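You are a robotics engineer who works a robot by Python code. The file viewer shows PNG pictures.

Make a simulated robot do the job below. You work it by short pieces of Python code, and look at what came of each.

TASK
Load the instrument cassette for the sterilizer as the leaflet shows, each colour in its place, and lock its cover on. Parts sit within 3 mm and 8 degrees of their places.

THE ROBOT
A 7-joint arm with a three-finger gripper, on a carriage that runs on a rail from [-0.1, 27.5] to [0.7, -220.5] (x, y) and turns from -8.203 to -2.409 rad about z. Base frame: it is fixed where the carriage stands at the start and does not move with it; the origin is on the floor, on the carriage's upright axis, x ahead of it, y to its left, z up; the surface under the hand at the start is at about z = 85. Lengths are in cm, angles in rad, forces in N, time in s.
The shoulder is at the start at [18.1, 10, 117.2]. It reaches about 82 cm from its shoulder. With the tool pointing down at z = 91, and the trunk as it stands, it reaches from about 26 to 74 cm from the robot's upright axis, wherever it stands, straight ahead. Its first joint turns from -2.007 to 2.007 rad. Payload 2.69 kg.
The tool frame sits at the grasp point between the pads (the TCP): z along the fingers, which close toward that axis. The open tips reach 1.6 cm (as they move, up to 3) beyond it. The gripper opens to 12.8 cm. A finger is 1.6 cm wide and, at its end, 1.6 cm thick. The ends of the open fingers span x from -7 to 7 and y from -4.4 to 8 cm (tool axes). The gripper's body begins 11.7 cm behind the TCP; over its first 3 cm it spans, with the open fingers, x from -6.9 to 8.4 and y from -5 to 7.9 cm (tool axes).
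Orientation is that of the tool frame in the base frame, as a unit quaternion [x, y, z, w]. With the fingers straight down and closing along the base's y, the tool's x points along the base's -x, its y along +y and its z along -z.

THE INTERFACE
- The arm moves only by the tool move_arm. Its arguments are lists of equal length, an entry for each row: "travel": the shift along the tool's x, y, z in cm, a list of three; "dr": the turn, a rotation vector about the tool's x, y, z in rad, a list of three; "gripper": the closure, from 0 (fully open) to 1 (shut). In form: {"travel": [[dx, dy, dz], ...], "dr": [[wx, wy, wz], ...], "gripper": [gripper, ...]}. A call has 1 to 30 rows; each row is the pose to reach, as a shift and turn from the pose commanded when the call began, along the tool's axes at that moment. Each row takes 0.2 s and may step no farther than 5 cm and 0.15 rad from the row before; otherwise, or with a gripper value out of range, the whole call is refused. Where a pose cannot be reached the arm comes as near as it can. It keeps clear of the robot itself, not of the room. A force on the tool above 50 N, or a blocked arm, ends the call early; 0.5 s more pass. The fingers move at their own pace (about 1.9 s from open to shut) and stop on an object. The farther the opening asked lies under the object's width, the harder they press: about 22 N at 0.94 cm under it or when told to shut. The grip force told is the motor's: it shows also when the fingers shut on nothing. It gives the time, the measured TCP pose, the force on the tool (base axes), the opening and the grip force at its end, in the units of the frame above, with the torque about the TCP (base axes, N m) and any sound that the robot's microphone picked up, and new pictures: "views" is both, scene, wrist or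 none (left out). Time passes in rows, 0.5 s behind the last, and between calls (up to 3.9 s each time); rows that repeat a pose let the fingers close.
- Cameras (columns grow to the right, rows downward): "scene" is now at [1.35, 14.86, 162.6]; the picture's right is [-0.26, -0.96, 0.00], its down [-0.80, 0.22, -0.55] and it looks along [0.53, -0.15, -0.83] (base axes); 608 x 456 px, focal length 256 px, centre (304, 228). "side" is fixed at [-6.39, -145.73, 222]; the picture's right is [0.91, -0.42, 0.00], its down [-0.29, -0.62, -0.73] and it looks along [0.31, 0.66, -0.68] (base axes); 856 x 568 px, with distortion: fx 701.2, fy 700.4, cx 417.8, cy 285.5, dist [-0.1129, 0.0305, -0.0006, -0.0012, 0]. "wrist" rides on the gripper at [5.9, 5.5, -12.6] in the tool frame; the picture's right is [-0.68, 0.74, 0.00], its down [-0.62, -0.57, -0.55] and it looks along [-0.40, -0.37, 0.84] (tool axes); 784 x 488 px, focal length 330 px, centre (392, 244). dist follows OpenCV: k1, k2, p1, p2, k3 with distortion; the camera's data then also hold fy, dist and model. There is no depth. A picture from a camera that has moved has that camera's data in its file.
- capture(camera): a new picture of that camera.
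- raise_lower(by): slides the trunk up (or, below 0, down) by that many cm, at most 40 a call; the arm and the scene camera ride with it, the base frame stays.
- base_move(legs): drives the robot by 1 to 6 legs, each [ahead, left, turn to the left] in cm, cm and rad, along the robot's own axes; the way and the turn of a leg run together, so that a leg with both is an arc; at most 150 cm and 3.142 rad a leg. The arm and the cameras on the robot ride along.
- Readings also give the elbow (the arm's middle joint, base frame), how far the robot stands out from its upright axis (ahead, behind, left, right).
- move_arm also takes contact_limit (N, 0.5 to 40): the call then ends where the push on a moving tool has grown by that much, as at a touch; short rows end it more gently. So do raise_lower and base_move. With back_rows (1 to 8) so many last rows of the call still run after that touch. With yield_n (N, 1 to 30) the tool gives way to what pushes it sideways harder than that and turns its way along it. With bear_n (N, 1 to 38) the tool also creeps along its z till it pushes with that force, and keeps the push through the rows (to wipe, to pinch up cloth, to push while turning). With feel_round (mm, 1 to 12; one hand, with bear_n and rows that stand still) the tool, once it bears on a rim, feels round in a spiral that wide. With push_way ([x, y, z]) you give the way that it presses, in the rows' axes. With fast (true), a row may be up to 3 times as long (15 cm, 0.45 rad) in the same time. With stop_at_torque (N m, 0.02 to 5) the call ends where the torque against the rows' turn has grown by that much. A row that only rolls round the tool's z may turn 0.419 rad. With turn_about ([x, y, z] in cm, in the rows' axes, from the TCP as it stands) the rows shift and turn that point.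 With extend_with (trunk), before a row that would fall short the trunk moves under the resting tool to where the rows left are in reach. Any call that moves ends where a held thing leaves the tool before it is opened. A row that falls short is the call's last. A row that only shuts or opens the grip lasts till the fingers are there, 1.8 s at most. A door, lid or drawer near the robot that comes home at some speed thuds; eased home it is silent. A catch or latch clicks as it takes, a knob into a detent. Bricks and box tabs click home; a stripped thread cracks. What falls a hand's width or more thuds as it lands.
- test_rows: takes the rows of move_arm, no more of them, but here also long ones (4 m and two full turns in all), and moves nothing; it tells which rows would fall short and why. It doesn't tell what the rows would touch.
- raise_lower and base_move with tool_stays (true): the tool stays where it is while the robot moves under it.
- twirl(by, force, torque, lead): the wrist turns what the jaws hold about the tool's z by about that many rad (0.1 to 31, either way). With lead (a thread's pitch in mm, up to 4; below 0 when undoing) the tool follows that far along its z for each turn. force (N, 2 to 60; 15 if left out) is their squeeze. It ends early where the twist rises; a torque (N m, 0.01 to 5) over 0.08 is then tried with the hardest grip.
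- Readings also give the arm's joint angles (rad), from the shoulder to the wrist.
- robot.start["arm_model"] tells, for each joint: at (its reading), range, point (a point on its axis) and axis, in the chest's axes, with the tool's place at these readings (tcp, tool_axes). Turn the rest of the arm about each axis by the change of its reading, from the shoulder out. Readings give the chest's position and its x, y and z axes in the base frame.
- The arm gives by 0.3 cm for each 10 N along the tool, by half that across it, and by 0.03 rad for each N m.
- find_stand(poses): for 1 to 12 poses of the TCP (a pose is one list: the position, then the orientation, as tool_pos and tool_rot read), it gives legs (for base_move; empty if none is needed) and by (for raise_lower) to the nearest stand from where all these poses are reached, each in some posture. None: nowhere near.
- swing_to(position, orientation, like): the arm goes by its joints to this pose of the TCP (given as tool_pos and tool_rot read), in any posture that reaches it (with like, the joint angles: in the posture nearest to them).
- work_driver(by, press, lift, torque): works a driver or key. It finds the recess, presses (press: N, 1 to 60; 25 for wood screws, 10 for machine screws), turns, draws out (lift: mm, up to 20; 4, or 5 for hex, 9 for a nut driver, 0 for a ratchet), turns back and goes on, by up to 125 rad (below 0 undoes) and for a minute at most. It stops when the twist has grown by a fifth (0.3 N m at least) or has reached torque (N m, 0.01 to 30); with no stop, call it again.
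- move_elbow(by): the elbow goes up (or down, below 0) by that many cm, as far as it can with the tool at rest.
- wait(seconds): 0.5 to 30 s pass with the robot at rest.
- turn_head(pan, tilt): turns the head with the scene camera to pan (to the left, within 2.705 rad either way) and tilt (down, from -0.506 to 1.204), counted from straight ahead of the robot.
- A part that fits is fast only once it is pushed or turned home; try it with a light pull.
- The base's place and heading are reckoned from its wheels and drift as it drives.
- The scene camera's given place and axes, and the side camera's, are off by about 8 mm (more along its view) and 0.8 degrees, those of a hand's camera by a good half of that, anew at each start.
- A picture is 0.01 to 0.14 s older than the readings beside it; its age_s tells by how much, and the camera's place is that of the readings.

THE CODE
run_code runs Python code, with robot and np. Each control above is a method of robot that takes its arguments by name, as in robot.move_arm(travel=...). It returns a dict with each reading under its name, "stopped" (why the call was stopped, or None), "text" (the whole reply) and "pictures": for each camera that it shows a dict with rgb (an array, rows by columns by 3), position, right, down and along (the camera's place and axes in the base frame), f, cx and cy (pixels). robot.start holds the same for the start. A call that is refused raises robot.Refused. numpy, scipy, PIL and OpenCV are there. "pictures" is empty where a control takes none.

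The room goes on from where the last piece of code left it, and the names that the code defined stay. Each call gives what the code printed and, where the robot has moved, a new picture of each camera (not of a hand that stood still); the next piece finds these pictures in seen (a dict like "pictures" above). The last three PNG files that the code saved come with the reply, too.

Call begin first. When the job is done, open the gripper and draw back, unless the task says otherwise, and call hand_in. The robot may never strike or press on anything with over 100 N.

Request:
begin()

```text
The code runs in /workdir/runs/start0.
time_s: 0.0
tool_pos: [50.2, 16.82, 116.69]
tool_rot: [0.0, 1.0, 0.0, 0.0]
force: [0.2, -0.2, -0.5]
ft_torque: [0.03, 0.04, 0.01]
gripper_width: 12.79
finger_force: 0.0
joint angles: [-0.688, 0.48, 0.202, 1.599, -0.475, 1.599, -0.267]
elbow: [27.15, 12.09, 146.87]
trunk travel left (down, up): [-80.9, 18.1]
robot x, y, heading: [-0.12, 0.19, -0.001]
stands out: [58.2, 21.9, 48.5, 241.5]
chest position: [0.0, 0.04, 119.14]
chest axes: [[1.0, 0.0, 0.0], [0.0, 1.0, 0.0], [0.0, 0.0, 1.0]]
head pan, tilt: [-0.267, 0.986]
at 0 s; pictures: scene, wrist, side
```

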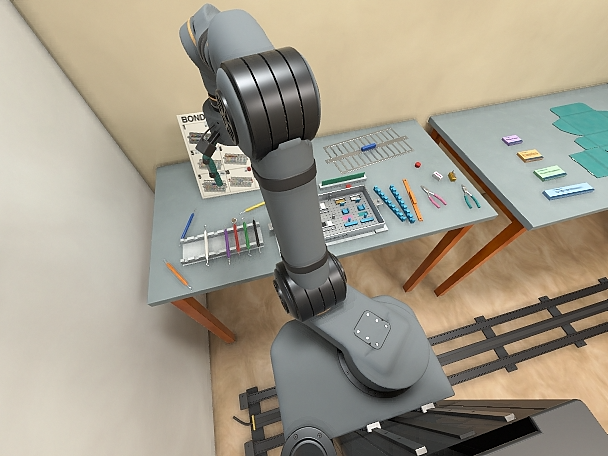

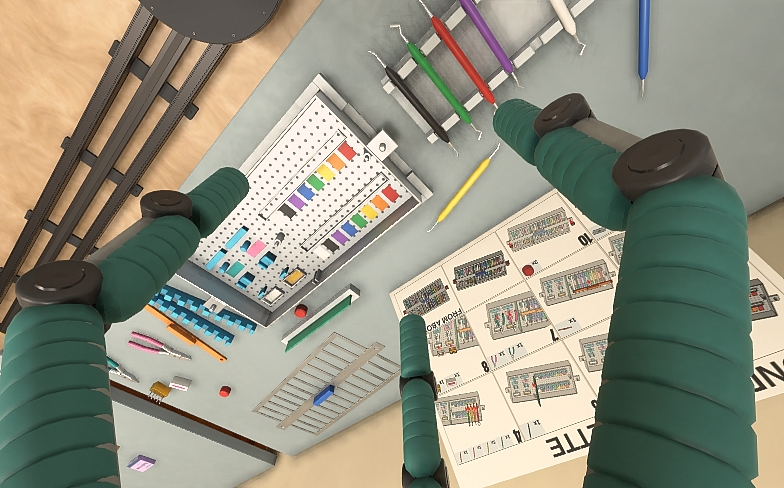

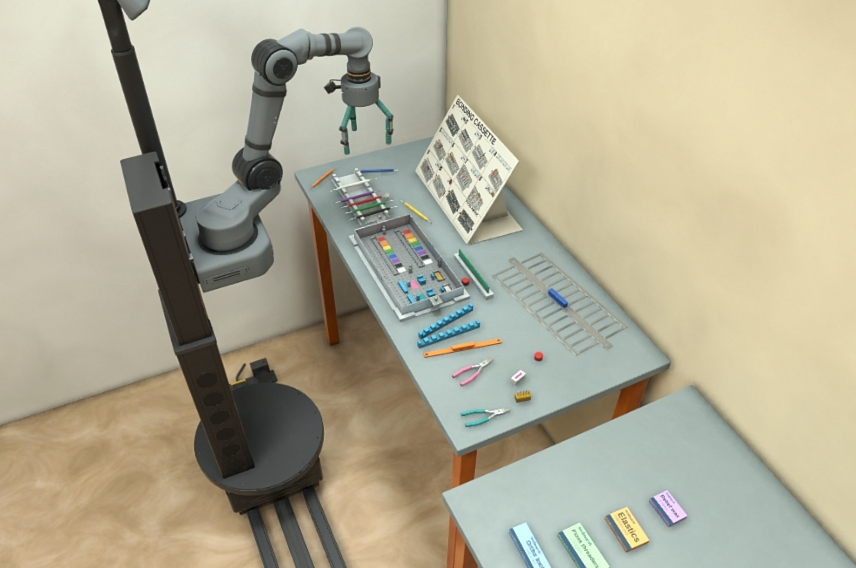

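```python
import json
for k,v in robot.start.items():
    if k not in ('pictures','text'): print(k, v)
for k,v in robot.start['pictures'].items():
    print(k, {a:b for a,b in v.items() if a!='rgb'}, v['rgb'].shape)
print([m for m in dir(robot) if not m.startswith('_')])
import os; print(os.getcwd(), os.listdir('.'))
```

```text
stopped None
time_s 0.0
tool_pos [50.2, 16.82, 116.69]
tool_rot [0.0, 1.0, 0.0, 0.0]
force [0.2, -0.2, -0.5]
ft_torque [0.03, 0.04, 0.01]
gripper_width 12.79
finger_force 0.0
joint angles [-0.688, 0.48, 0.202, 1.599, -0.475, 1.599, -0.267]
elbow [27.15, 12.09, 146.87]
trunk travel left (down, up) [-80.9, 18.1]
robot x, y, heading [-0.12, 0.19, -0.001]
stands out [58.2, 21.9, 48.5, 241.5]
chest position [0.0, 0.04, 119.14]
chest axes [[1.0, 0.0, 0.0], [0.0, 1.0, 0.0], [0.0, 0.0, 1.0]]
head pan, tilt [-0.267, 0.986]
arm_model {'at': [-0.68783, 0.47997, 0.20281, 1.5989, -0.47525, 1.59907, -0.26738], 'range': [[-1.95477, 1.95477], [-2.35619, 2.35619], [-0.31416, 2.70526], [0.03491, 2.56563], [-2.86234, 2.86234], [-2.86234, 2.86234], [-3.00197, 3.00197]], 'point': [[6.0, 0.0, -10.0], [18.13, 9.97, -2.0], [18.13, 9.97, 0.0], [27.16, 11.87, 27.42], [35.05, 13.54, 29.14], [50.15, 16.72, 25.51], [50.15, 16.72, 18.51]], 'axis': [[0.0, 0.0, -1.0], [0.0, 0.0, -1.0], [-0.2064, 0.9785, 0.0], [-0.2064, 0.9785, 0.0], [0.9525, 0.2009, -0.2289], [0.2288, 0.8352, -0.5002], [0.0001, 0.0, -1.0]], 'slides': [False, False, False, False, False, False, False], 'tcp': [50.15, 16.72, -2.49], 'tool_axes': [[-1.0, 0.0, -0.0001], [0.0, 1.0, 0.0], [0.0001, 0.0, -1.0]]}
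scene {'position': array([  1.35,  14.86, 162.6 ]), 'right': array([-0.2637, -0.9646,  0.    ]), 'down': array([-0.8047,  0.22  , -0.5514]), 'along': array([ 0.5319, -0.1454, -0.8342]), 'f': 256.1, 'cx': 304.0, 'cy': 228.0, 'age_s': 0.028} (456, 608, 3)
wrist {'position': array([ 44.13,  22.24, 129.37]), 'right': array([ 6.759e-01,  7.371e-01, -1.000e-04]), 'down': array([ 0.6167, -0.5654,  0.5477]), 'along': array([ 0.4036, -0.3703, -0.8367]), 'f': 329.8, 'cx': 392.0, 'cy': 244.0, 'age_s': 0.027} (488, 784, 3)
side {'position': array([  -6.39, -145.73,  222.  ]), 'right': array([ 0.9076, -0.4198,  0.    ]), 'down': array([-0.2862, -0.6188, -0.7316]), 'along': array([ 0.3071,  0.664 , -0.6818]), 'f': 701.2, 'cx': 417.8, 'cy': 285.5, 'fy': 700.4, 'dist': array([-0.1129,  0.0305, -0.0006, -0.0012,  0.    ]), 'model': 'radial', 'age_s': 0.029} (568, 856, 3)
['Refused', 'start']
/workdir/runs/start0 ['now.json', '.link', '.new', '.mark', '.shown', 'printed.txt', 'pics']
at 0 s; pictures: none, as the robot has not moved
```

```python
import cv2, pickle
from PIL import Image
from scipy.spatial.transform import Rotation as Rot
np.set_printoptions(precision=2, suppress=True, linewidth=160)
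S={'last':robot.start}
P0=robot.start['pictures']
def ray(p,u,v):
    x=(u-p['cx'])/p['f']; y=(v-p['cy'])/p.get('fy',p['f'])
    if 'dist' in p:
        K=np.array([[p['f'],0,p['cx']],[0,p['fy'],p['cy']],[0,0,1.]])
        x,y=cv2.undistortPoints(np.array([[[u,v]]],float),K,np.array(p['dist']))[0,0]
    d=np.array(p['along'])+x*np.array(p['right'])+y*np.array(p['down'])
    return np.array(p['position'],float), d/np.linalg.norm(d)
def onz(p,u,v,z):
    o,d=ray(p,u,v); return o+d*(z-o[2])/d[2]
def proj(p,X):
    X=np.asarray(X,float)-np.array(p['position'])
    z=X@np.array(p['along']); x=X@np.array(p['right'])/z; y=X@np.array(p['down'])/z
    if 'dist' in p:
        k1,k2,p1,p2,k3=p['dist']; r2=x*x+y*y; g=1+k1*r2+k2*r2**2+k3*r2**3
        x,y=x*g+2*p1*x*y+p2*(r2+2*x*x), y*g+p1*(r2+2*y*y)+2*p2*x*y
    return np.stack([p['cx']+p['f']*x, p['cy']+p.get('fy',p['f'])*y],-1)
def tri(obs):
    A=np.zeros((3,3)); b=np.zeros(3); rs=[]
    for p,u,v in obs:
        o,d=ray(p,u,v); M=np.eye(3)-np.outer(d,d); A+=M; b+=M@o; rs.append((o,M))
    X=np.linalg.solve(A,b)
    return X,[round(float(np.linalg.norm(M@(X-o))),2) for o,M in rs]
def crop(p,x0,y0,x1,y1,s,name):
    im=p['rgb'] if isinstance(p,dict) else p
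    c=cv2.resize(np.ascontiguousarray(im[y0:y1,x0:x1]),None,fx=s,fy=s,interpolation=cv2.INTER_CUBIC)
    Image.fromarray(c).save(name); return c
crop(P0['side'],290,80,690,470,3,'a.png')
crop(P0['wrist'],100,0,500,440,2.5,'b.png')
print(tri([(P0['side'],538,356),(P0['wrist'],225,391),(P0['scene'],418,165)]))
for n,uv in dict(bl=(416,171),br=(468,243)).items(): print(n,onz(P0['side'],*uv,85))
print(tri([(P0['side'],457,96),(P0['scene'],177,115)]))
print(onz(P0['wrist'],390,293,85))
```

```text
(array([ 69.29, -52.37,  86.58]), [2.0, 1.4, 1.77])
bl [79.37 41.16 85.  ]
br [77.34 -1.39 85.  ]
(array([ 91.17,  35.95, 112.15]), [1.53, 1.53])
[72.98 -4.71 85.  ]
at 0 s; pictures: a.png, b.png
```

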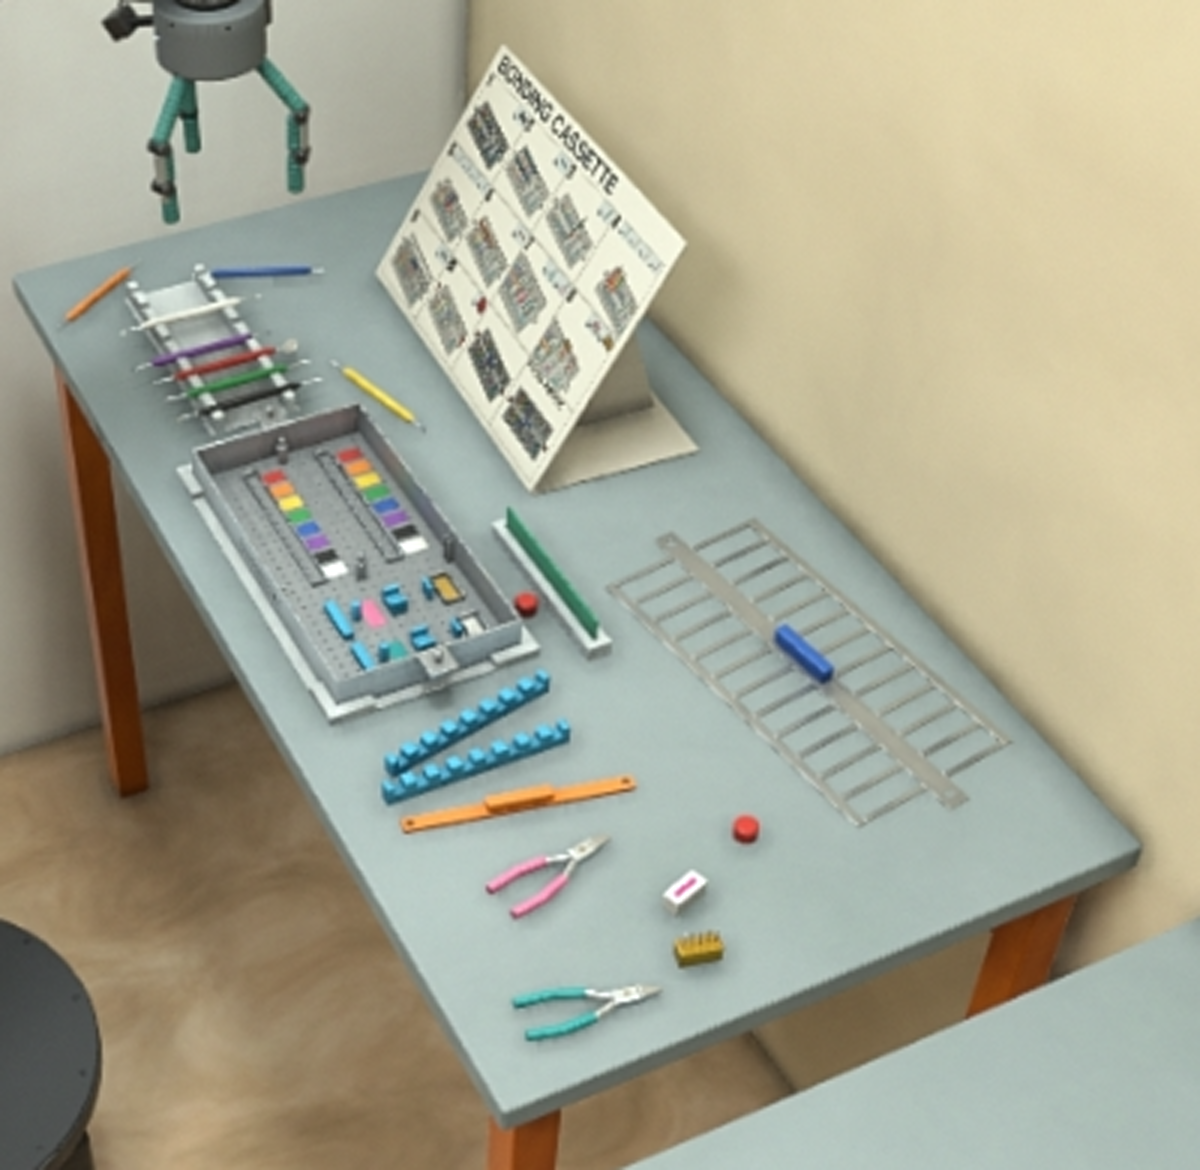

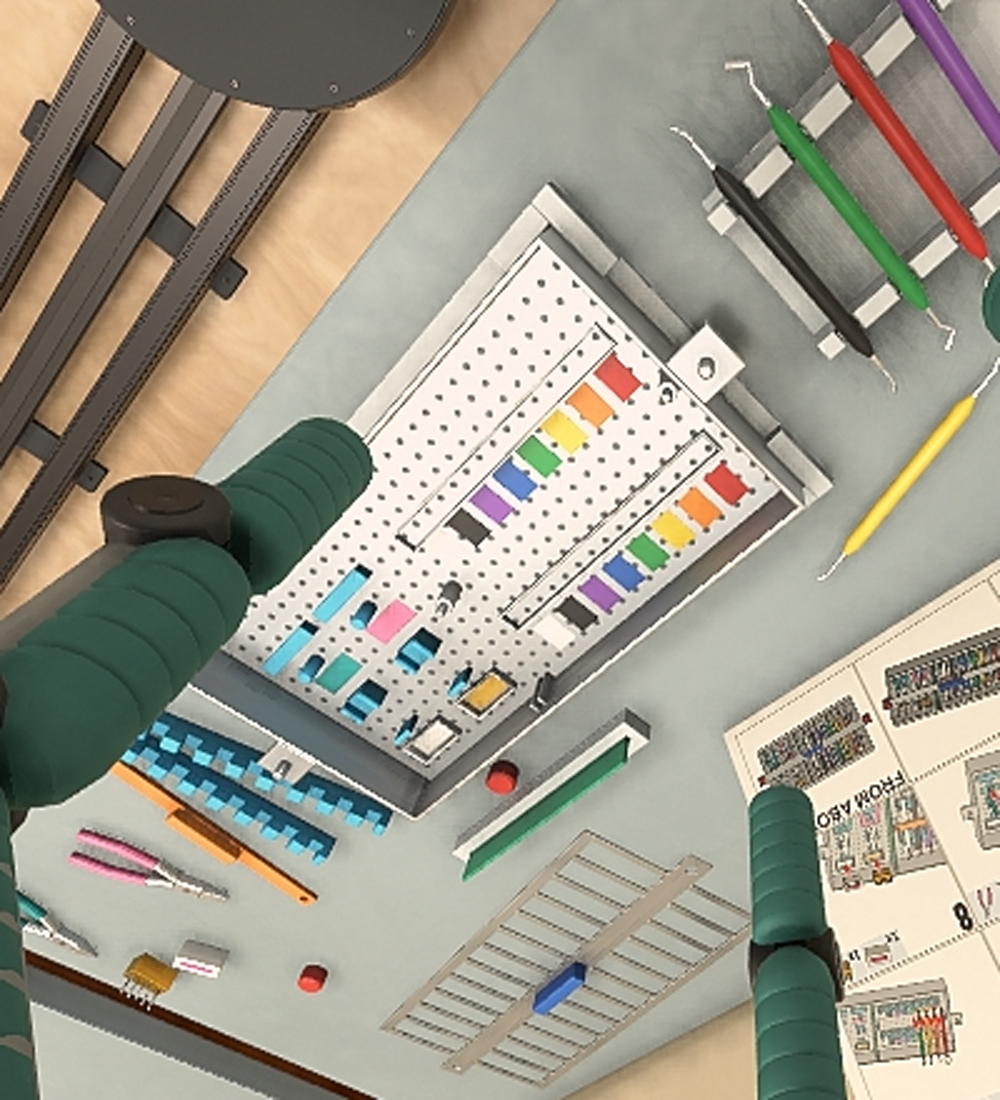

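```python
def Rq(q): return Rot.from_quat(q).as_matrix()
def pose(r=None):
    r=r or S['last']; return np.array(r['tool_pos'],float), Rq(r['tool_rot'])
S['g']=0.0
p_,R_=pose(); S['cp'],S['cR']=p_.copy(),R_.copy()
w=P0['wrist']
CAMR=R_.T@np.stack([w['right'],w['down'],w['along']],1); CAMp=R_.T@(w['position']-p_)
print(CAMR,CAMp)
def upd(r,sync=False):
    S['last']=r
    if sync: S['cp'],S['cR']=pose(r)
    return r
def brief(r):
    p,R=pose(r)
    print('t',r['time_s'],'pos',p,'rv',np.round(r['tool_rot'],4),'F',r['force'],'T',r['ft_torque'],'w',r['gripper_width'],'ff',r['finger_force'],'stop',r['stopped'])
def rows_to(p,R,step=3.0,ang=0.12,p0=None,R0=None):
    p0=S['cp'] if p0 is None else p0; R0=S['cR'] if R0 is None else R0
    d=R0.T@(np.asarray(p,float)-p0); w=Rot.from_matrix(R0.T@R).as_rotvec()
    n=max(1,int(np.ceil(max(np.linalg.norm(d)/step,np.linalg.norm(w)/ang)-1e-9)))
    return d,w,n
def go(p=None,R=None,g=None,step=3.0,ang=0.12,hold=0,quiet=False,**kw):
    p=S['cp'].copy() if p is None else np.asarray(p,float); R=S['cR'].copy() if R is None else R
    if g is not None: S['g']=g
    while True:
        d,w,n=rows_to(p,R,step,ang); m=min(n,30-hold)
        fr=[(i+1)/n for i in range(m)]
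        if m==n: fr+= [1.0]*hold
        r=robot.move_arm(travel=[(d*f).tolist() for f in fr],dr=[(w*f).tolist() for f in fr],gripper=[S['g']]*len(fr),**kw)
        upd(r)
        if r['stopped']:
            upd(r,True); print('STOP:',r['stopped']); break
        S['cp']=S['cp']+S['cR']@(d*fr[-1]); S['cR']=S['cR']@Rot.from_rotvec(w*fr[-1]).as_matrix()
        if m==n: break
    if not quiet: brief(r)
    return r
def test(p,R):
    d,w,n=rows_to(p,R,4.9,0.149); n=min(n,30)
    r=robot.test_rows(travel=[(d*(i+1)/n).tolist() for i in range(n)],dr=[(w*(i+1)/n).tolist() for i in range(n)],gripper=[S['g']]*n)
    return r['text']
def tool_for_cam(pos,along,down):
    a=np.array(along,float); a/=np.linalg.norm(a); d=np.array(down,float); d-=a*(a@d); d/=np.linalg.norm(d)
    Rc=np.stack([np.cross(d,a),d,a],1); R=Rc@CAMR.T
    U,_,V=np.linalg.svd(R); R=U@V
    return np.array(pos,float)-R@CAMp, R
def Rdown(yaw):  # yaw=0: start orientation
    return Rot.from_euler('z',yaw).as_matrix()@np.diag([-1.,1,-1])
for dn in ([0,0,-1],[0,0,1],[0,1,0],[0,-1,0]):
    p,R=tool_for_cam([55,18,117],[.83,0,-.55],dn)
    print(dn,p,R[:,2],test(p,R))
```

```text
[[-0.68 -0.62 -0.4 ]
 [ 0.74 -0.57 -0.37]
 [ 0.   -0.55  0.84]] [  6.07   5.42 -12.68]
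[0, 0, -1] [ 67.63  17.89 108.79] [ 1.   -0.   -0.01] every row is in reach
[0, 0, 1] [ 67.48  18.11 108.56] [ 0.39  0.   -0.92] every row is in reach
[0, 1, 0] [ 67.5   17.86 108.59] [ 0.7  -0.55 -0.46] every row is in reach
[0, -1, 0] [ 67.62  18.14 108.77] [ 0.7   0.55 -0.46] every row is in reach
at 0 s; pictures: scene, wrist, side
```

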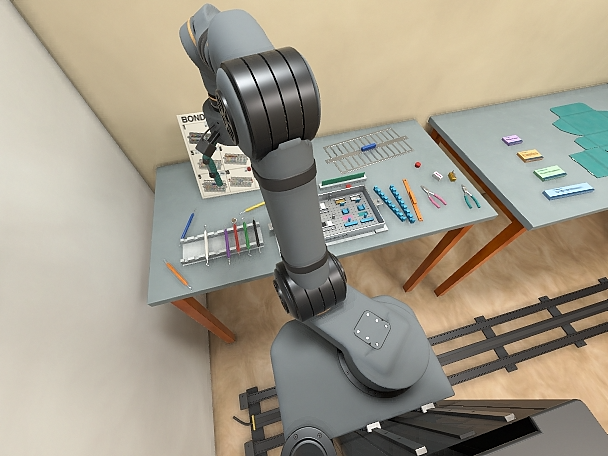

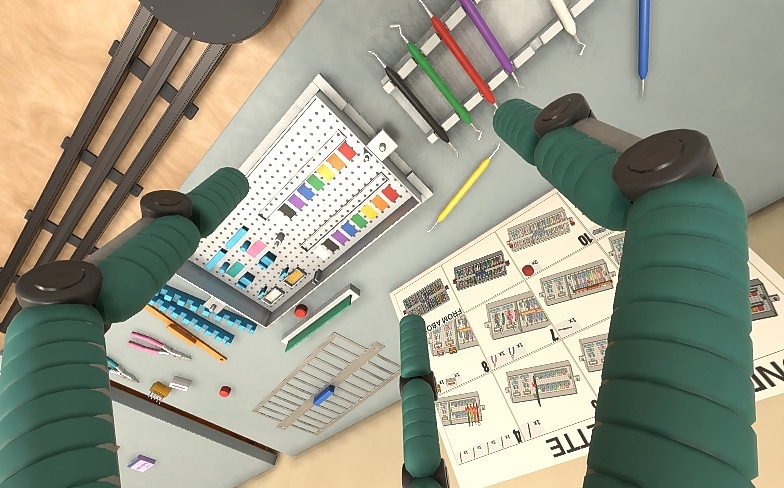

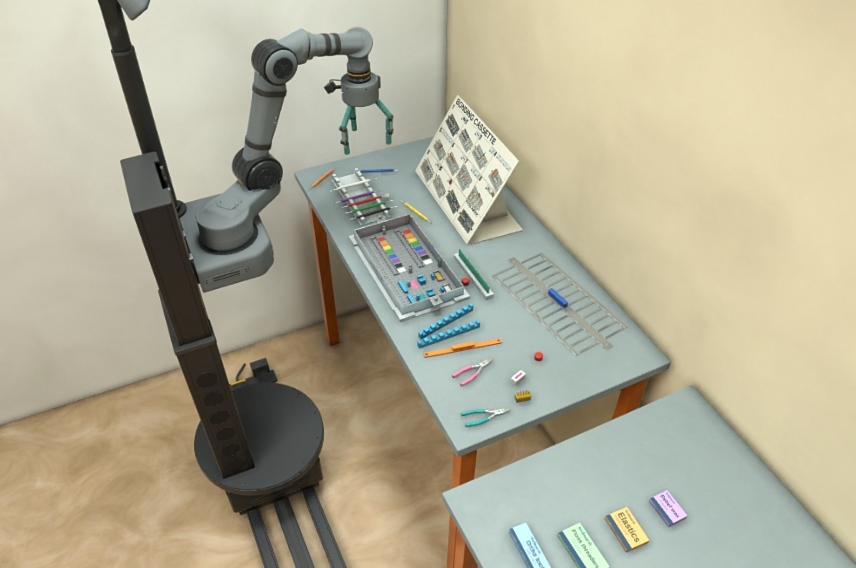

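```python
p,R=tool_for_cam([55,18,117],[.83,0,-.55],[0,0,1])
r=go(p,R)
print(r['text'])
def cap(cam='wrist'):
    r=robot.capture(camera=cam); pic=dict(r['pictures'][cam]); 
    rr=r if 'tool_pos' in r else S['last']
    pic['tp'],pic['tR']=pose(rr); pic['w']=rr['gripper_width']
    return pic
L=[cap()]
Image.fromarray(cv2.resize(L[0]['rgb'][::-1,::-1].copy(),None,fx=2,fy=2,interpolation=cv2.INTER_CUBIC)).save('a.png')
print(robot.capture(camera='wrist').keys())
```

```text
t 2.1 pos [ 67.38  18.18 108.57] rv [-0.36  0.91 -0.07  0.19] F [-0.4, 0.1, -0.5] T [0.0, -0.03, 0.01] w 12.79 ff 0.1 stop None
time_s: 2.1
tool_pos: [67.38, 18.18, 108.57]
tool_rot: [-0.356, 0.913, -0.075, 0.186]
force: [-0.4, 0.1, -0.5]
ft_torque: [0.0, -0.03, 0.01]
gripper_width: 12.79
finger_force: 0.1
joint angles: [-0.616, 0.377, 0.49, 1.599, -0.358, 0.773, -0.6]
elbow: [34.77, 12.75, 142.75]
joints allow a turn about the tool's z of: [4.014, -2.618]
trunk travel left (down, up): [-80.9, 18.1]
robot x, y, heading: [-0.12, 0.19, -0.001]
stands out: [75.3, 21.8, 48.5, 241.5]
chest position: [-0.02, 0.04, 119.15]
chest axes: [[1.0, 0.0, 0.0002], [0.0, 1.0, 0.0], [-0.0002, 0.0, 1.0]]
head pan, tilt: [-0.267, 0.986]
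dict_keys(['stopped', 'text', 'taken', 'pictures'])
at 2 s; pictures: scene, wrist, side, a.png
```

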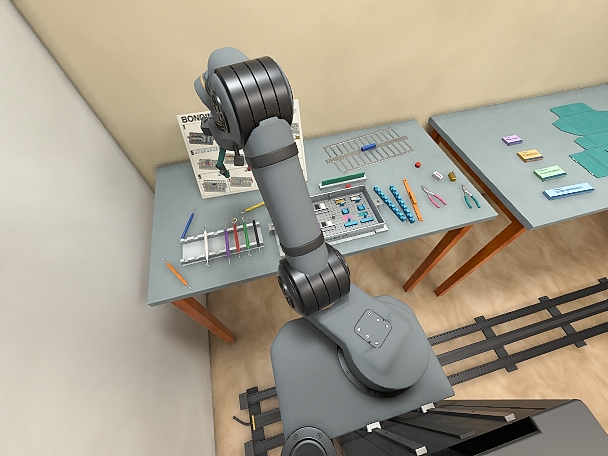

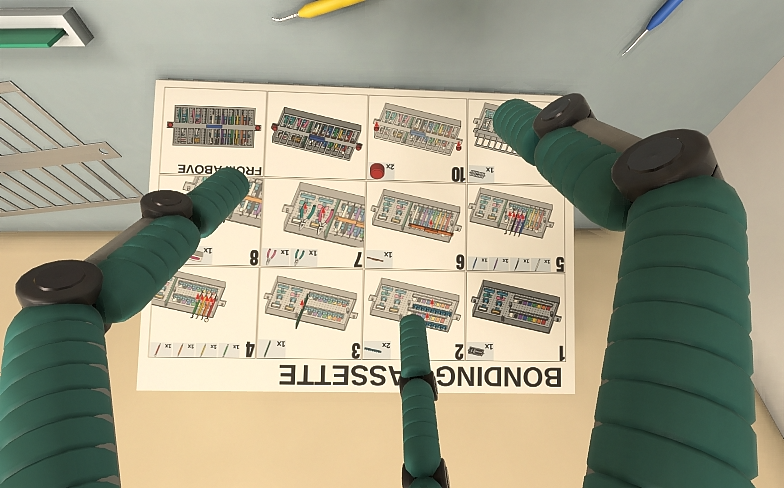

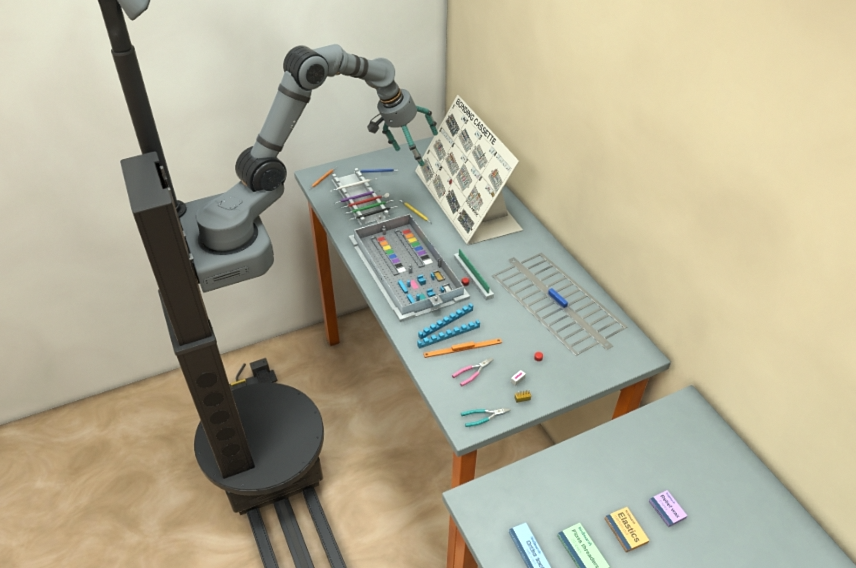

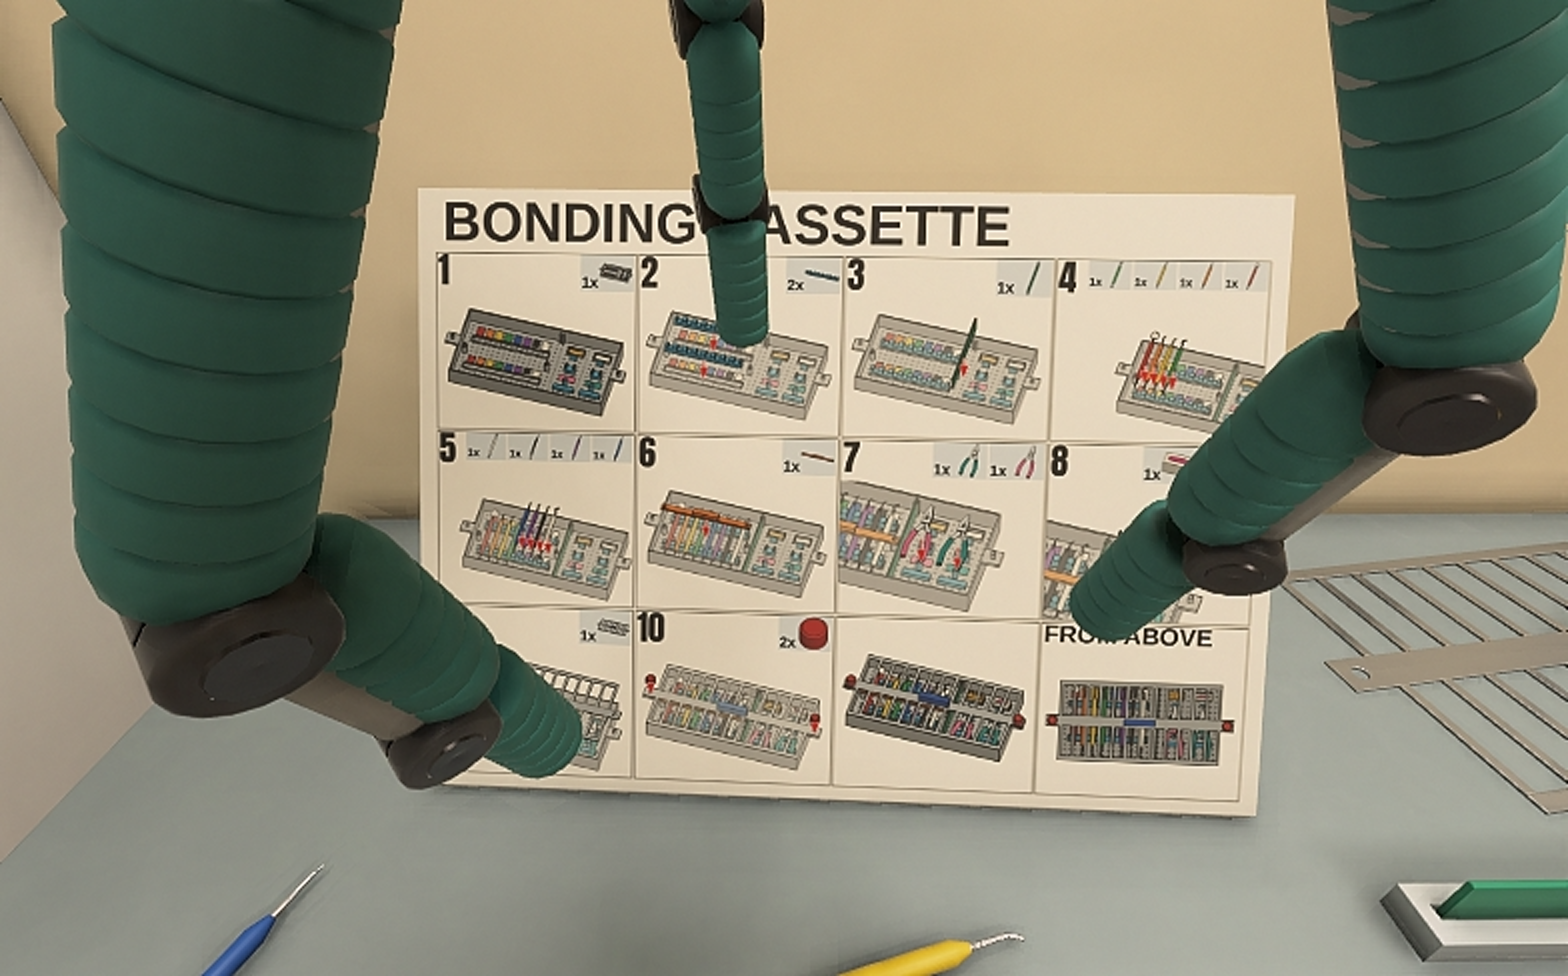

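```python
w0=P0['wrist']; w1=L[0]
A,e=tri([(w0,390,293),(w1,157,80)]); print(A,e)
B,e=tri([(w0,528,271),(w1,377,171)]); print(B,e)
# automatic matches on the leaflet
sift=cv2.SIFT_create(contrastThreshold=0.02)
def feats(p,s=2):
    g=cv2.cvtColor(cv2.resize(p['rgb'],None,fx=s,fy=s,interpolation=cv2.INTER_CUBIC),cv2.COLOR_RGB2GRAY)
    k,d=sift.detectAndCompute(g,None); return (np.array([q.pt for q in k])+.5)/s-.5,d
k0,d0=feats(w0); k1,d1=feats(w1)
ms=[m for m,n in cv2.BFMatcher().knnMatch(d0,d1,k=2) if m.distance<0.75*n.distance]
X=[]
for m in ms:
    a,b=k0[m.queryIdx],k1[m.trainIdx]
    if 140<b[0]<575 and 85<b[1]<390 and np.linalg.norm(a-b)>20:
        x,e=tri([(w0,*a),(w1,*b)])
        if e[0]<0.4 and 65<x[0]<100: X.append(x)
X=np.array(X); print(len(X)); 
c=X.mean(0); U,s,V=np.linalg.svd(X-c); n=V[2]*np.sign(V[2][2]); print(c,n,s, np.abs((X-c)@n).max())
LC,LN=c,n
def onplane(p,u,v,c,n):
    o,d=ray(p,u,v); return o+d*((c-o)@n)/(d@n)
for uv in [(157,80),(137,390),(576,394),(568,95)]: print(onplane(w1,*uv,c,n))
```

```text
[71.11 -2.85 88.55] [0.4, 0.4]
[82.71 16.24 88.05] [0.27, 0.27]
190
[80.56 14.83 98.29] [ 0.97 -0.24  0.07] [130.94  96.89  58.42] 17.136870705384116
[76.04 -8.96 80.77]
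[ 76.43   2.63 113.54]
[ 83.94  32.92 112.46]
[92.9  52.44 56.75]
at 2 s; pictures: none, as the robot has not moved
```

```python
go(S['cp']+[0,-9,0],g=0.97,hold=6); L.append(cap())
k2,d2=feats(L[1])
ms=[m for m,n in cv2.BFMatcher().knnMatch(d1,d2,k=2) if m.distance<0.7*n.distance]
X=[]
for m in ms:
    a,b=k1[m.queryIdx],k2[m.trainIdx]
    if 140<a[0]<575 and 85<a[1]<390 and np.linalg.norm(a-b)>20:
        x,e=tri([(w1,*a),(L[1],*b)])
        if e[0]<0.1 and 65<x[0]<100: X.append(x)
X=np.array(X); print(len(X))
for it in range(4):
    c=X.mean(0); U,s,V=np.linalg.svd(X-c); n=V[2]*np.sign(V[2][2]); d=np.abs((X-c)@n); X=X[d<3*np.median(d)+.02]
print(c,n,s,len(X)); LC,LN=c,n
for uv in [(157,80),(137,390),(576,394),(568,95)]: print(onplane(w1,*uv,c,n))
```

```text
t 4.0 pos [ 67.26   9.05 108.71] rv [-0.35  0.91 -0.07  0.19] F [0.0, 0.5, 0.5] T [0.0, -0.01, -0.01] w 0.36 ff 0.1 stop None
115
[ 72.32  11.98 100.21] [ 0.95 -0.03  0.31] [104.26  68.7    4.49] 67
[ 79.69 -13.65  74.47]
[ 67.42   9.1  115.05]
[ 68.    24.74 115.03]
[81.71 42.3  74.56]
at 4 s; pictures: scene, wrist, side
```

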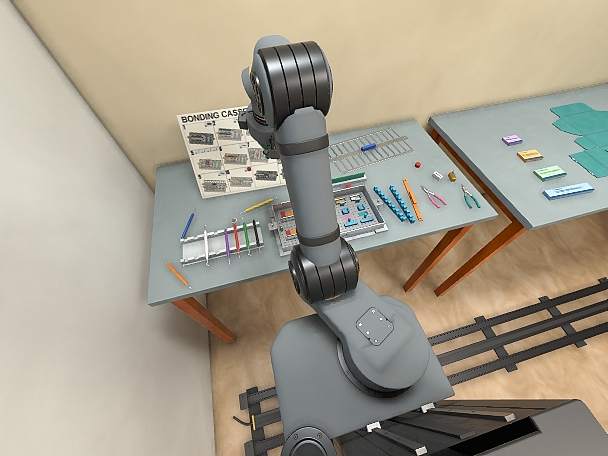

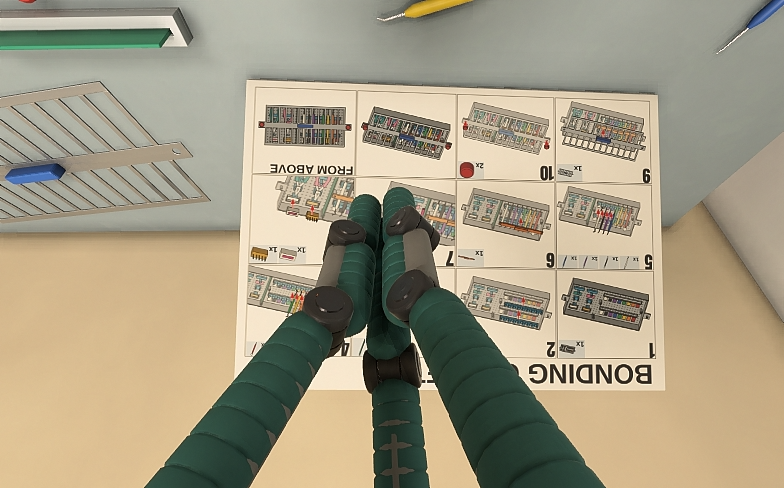

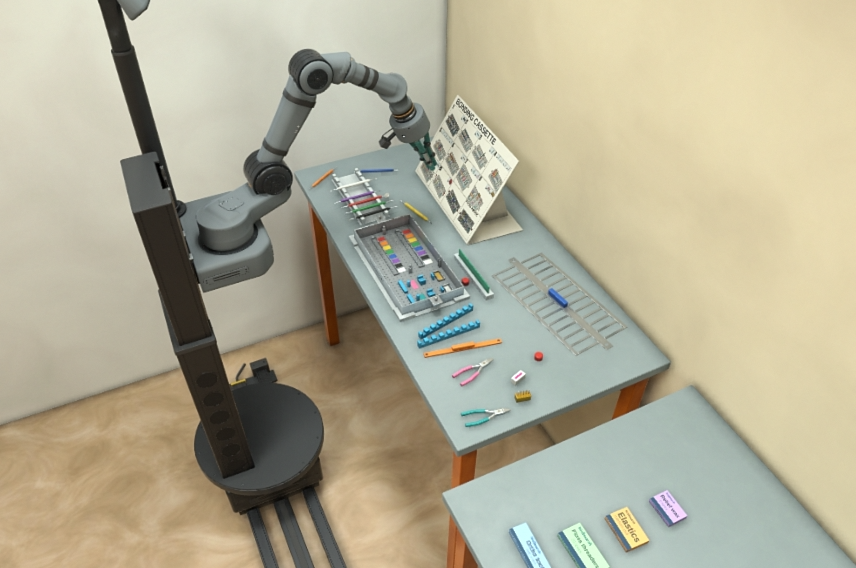

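```python
C=[]
for a,b in [((157,80),(247,80)),((137,390),(234,388)),((576,394),(665,389)),((377,171),(467,170))]:
    x,e=tri([(w1,*a),(L[1],*b)]); C.append(x); print(x,e)
C=np.array(C); c=C.mean(0); n=np.linalg.svd(C-c)[2][2]; n*=np.sign(n[2]); print(c,n)
LC,LN=c,n
for uv in [(247,80),(234,388),(665,389),(657,94)]: print(onplane(L[1],*uv,c,n))
for p in L: print(p['tR'].T@(p['position']-p['tp']), (p['tR'].T@np.stack([p['right'],p['down'],p['along']],1)).round(4).ravel())
```

```text
[73.14 -5.35 85.59] [0.1, 0.1]
[ 88.29  -5.92 111.42] [0.13, 0.13]
[ 89.85  35.96 111.31] [0.2, 0.2]
[78.11 16.47 93.01] [0.11, 0.11]
[ 82.35  10.29 100.33] [-0.86  0.03  0.51]
[73.04 -5.33 85.57]
[ 88.25  -5.91 111.29]
[ 89.68  35.84 111.13]
[74.56 36.25 85.57]
[  6.05   5.32 -12.75] [-0.68 -0.61 -0.41  0.74 -0.57 -0.37 -0.   -0.55  0.84]
[  6.05   5.5  -12.65] [-0.68 -0.61 -0.41  0.74 -0.57 -0.37 -0.   -0.55  0.84]
at 4 s; pictures: none, as the robot has not moved
```

```python
BR=np.array([73.04,-5.33,85.57]); BL=np.array([74.56,36.25,85.57]); TL=np.array([89.68,35.84,111.13])
eu=(BR-BL)/np.linalg.norm(BR-BL); ev=(BL-TL); ev-=eu*(ev@eu); ev/=np.linalg.norm(ev)
def leaf(u,v): return TL+eu*u+ev*v
def rectify(p,O,e1,e2,w,h,s):
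    uu,vv=np.meshgrid(np.arange(int(w*s))/s,np.arange(int(h*s))/s)
    q=proj(p,O+uu[...,None]*e1+vv[...,None]*e2).astype(np.float32)
    return cv2.remap(p['rgb'],q[...,0],q[...,1],cv2.INTER_CUBIC)
def leafpose(u,v,D=21,th=np.radians(22)):
    al=-LN*np.cos(th)-ev*np.sin(th)
    return tool_for_cam(leaf(u,v)+LN*D,al,-ev)
LV={}
for key,(u,v) in dict(a=(30.5,7.5),b=(11,7.5)).items():
    p,R=leafpose(u,v); print(p,R[:,2],'tipclear',(p+3*R[:,2]-LC)@LN,test(p,R))
for key,(u,v) in dict(a=(30.5,7.5),b=(11,7.5)).items():
    p,R=leafpose(u,v)
    r=go(p,R,step=2,hold=2); LV[key]=cap()
    Image.fromarray(rectify(LV[key],leaf(u-10.5,v-5),eu,ev,21,10,70)).save(key+'.png')
```

```text
[ 81.56   5.73 112.98] [ 0.74 -0.03 -0.67] tipclear 4.034720171066842 every row is in reach
[ 82.27  25.21 112.98] [ 0.74 -0.03 -0.67] tipclear 4.035317114373822 every row is in reach
t 6.4 pos [ 81.3    5.56 113.03] rv [-0.32  0.86 -0.15  0.38] F [0.2, 0.4, -0.3] T [0.0, 0.03, 0.02] w 0.36 ff 0.1 stop None
t 9.1 pos [ 82.27  25.25 112.99] rv [-0.32  0.86 -0.15  0.38] F [0.2, 0.5, 0.1] T [0.0, 0.01, 0.0] w 0.36 ff 0.0 stop None
at 9 s; pictures: scene, wrist, side, a.png, b.png
```

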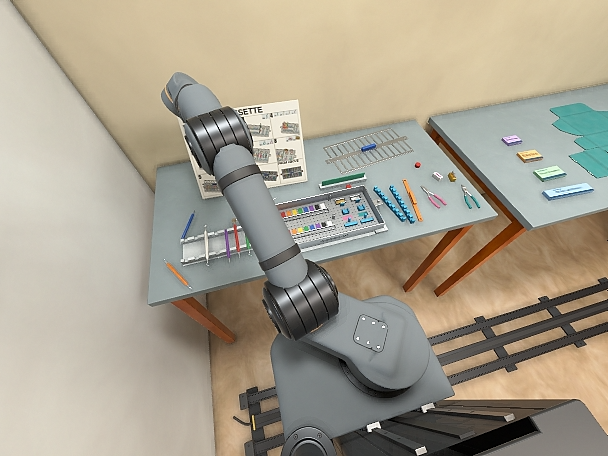

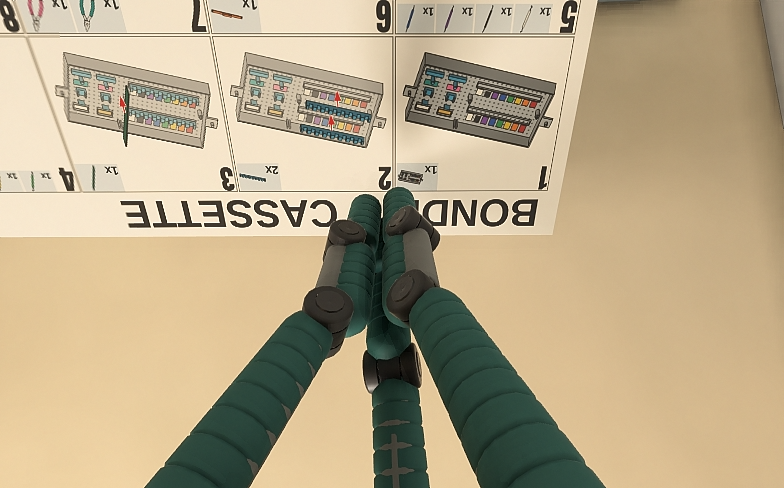

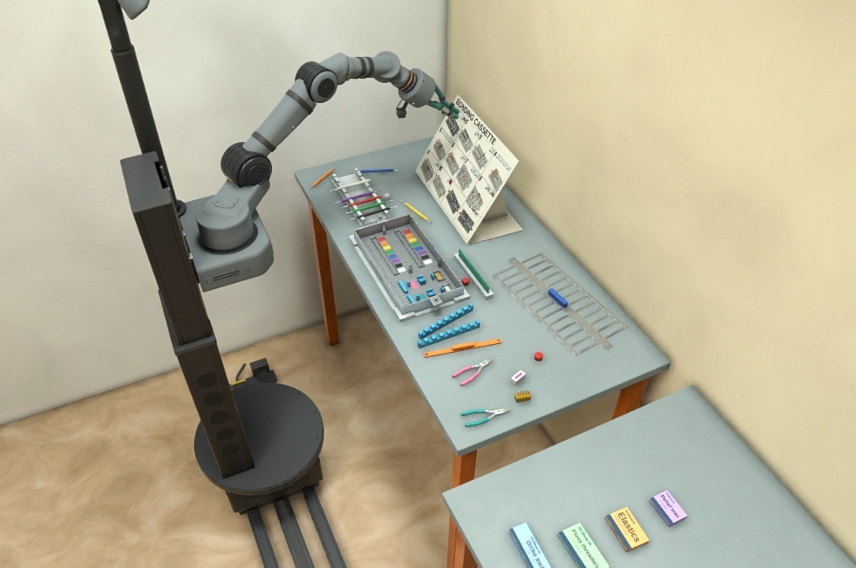

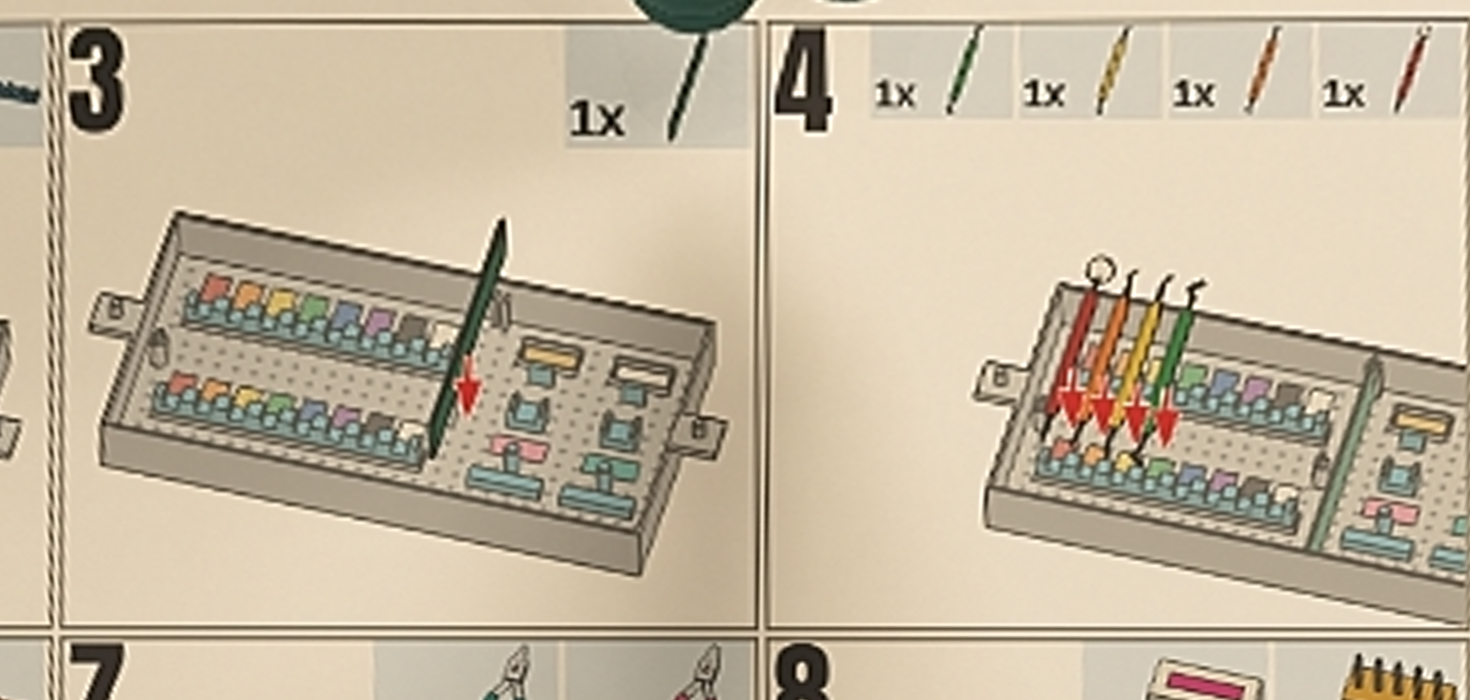

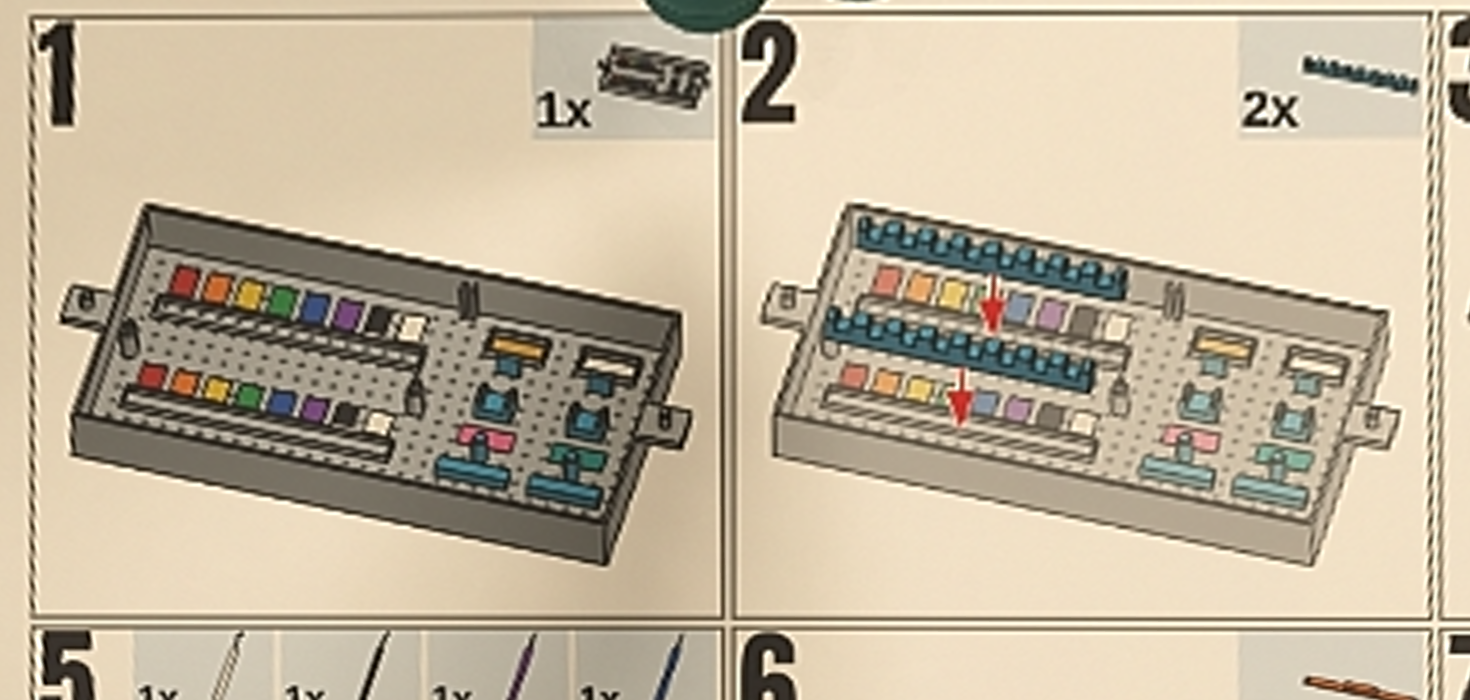

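```python
for key,(u,v) in dict(c=(11,16.3),d=(30.5,16.3)).items():
    p,R=leafpose(u,v,20.3)
    r=go(p,R,step=2,hold=2,contact_limit=None) if False else go(p,R,step=2,hold=2)
    LV[key]=cap()
    Image.fromarray(rectify(LV[key],leaf(u-10.5,v-5),eu,ev,21,10,70)).save(key+'.png')
```

```text
t 10.6 pos [ 78.31  25.29 105.01] rv [-0.32  0.86 -0.15  0.38] F [0.1, -1.3, 0.0] T [0.0, 0.0, -0.02] w 0.36 ff 0.1 stop None
t 13.3 pos [ 77.72   5.73 105.05] rv [-0.32  0.86 -0.15  0.38] F [-0.8, -0.4, 0.8] T [-0.03, 0.01, -0.01] w 0.36 ff 0.1 stop None
at 13 s; pictures: scene, wrist, side, c.png, d.png
```

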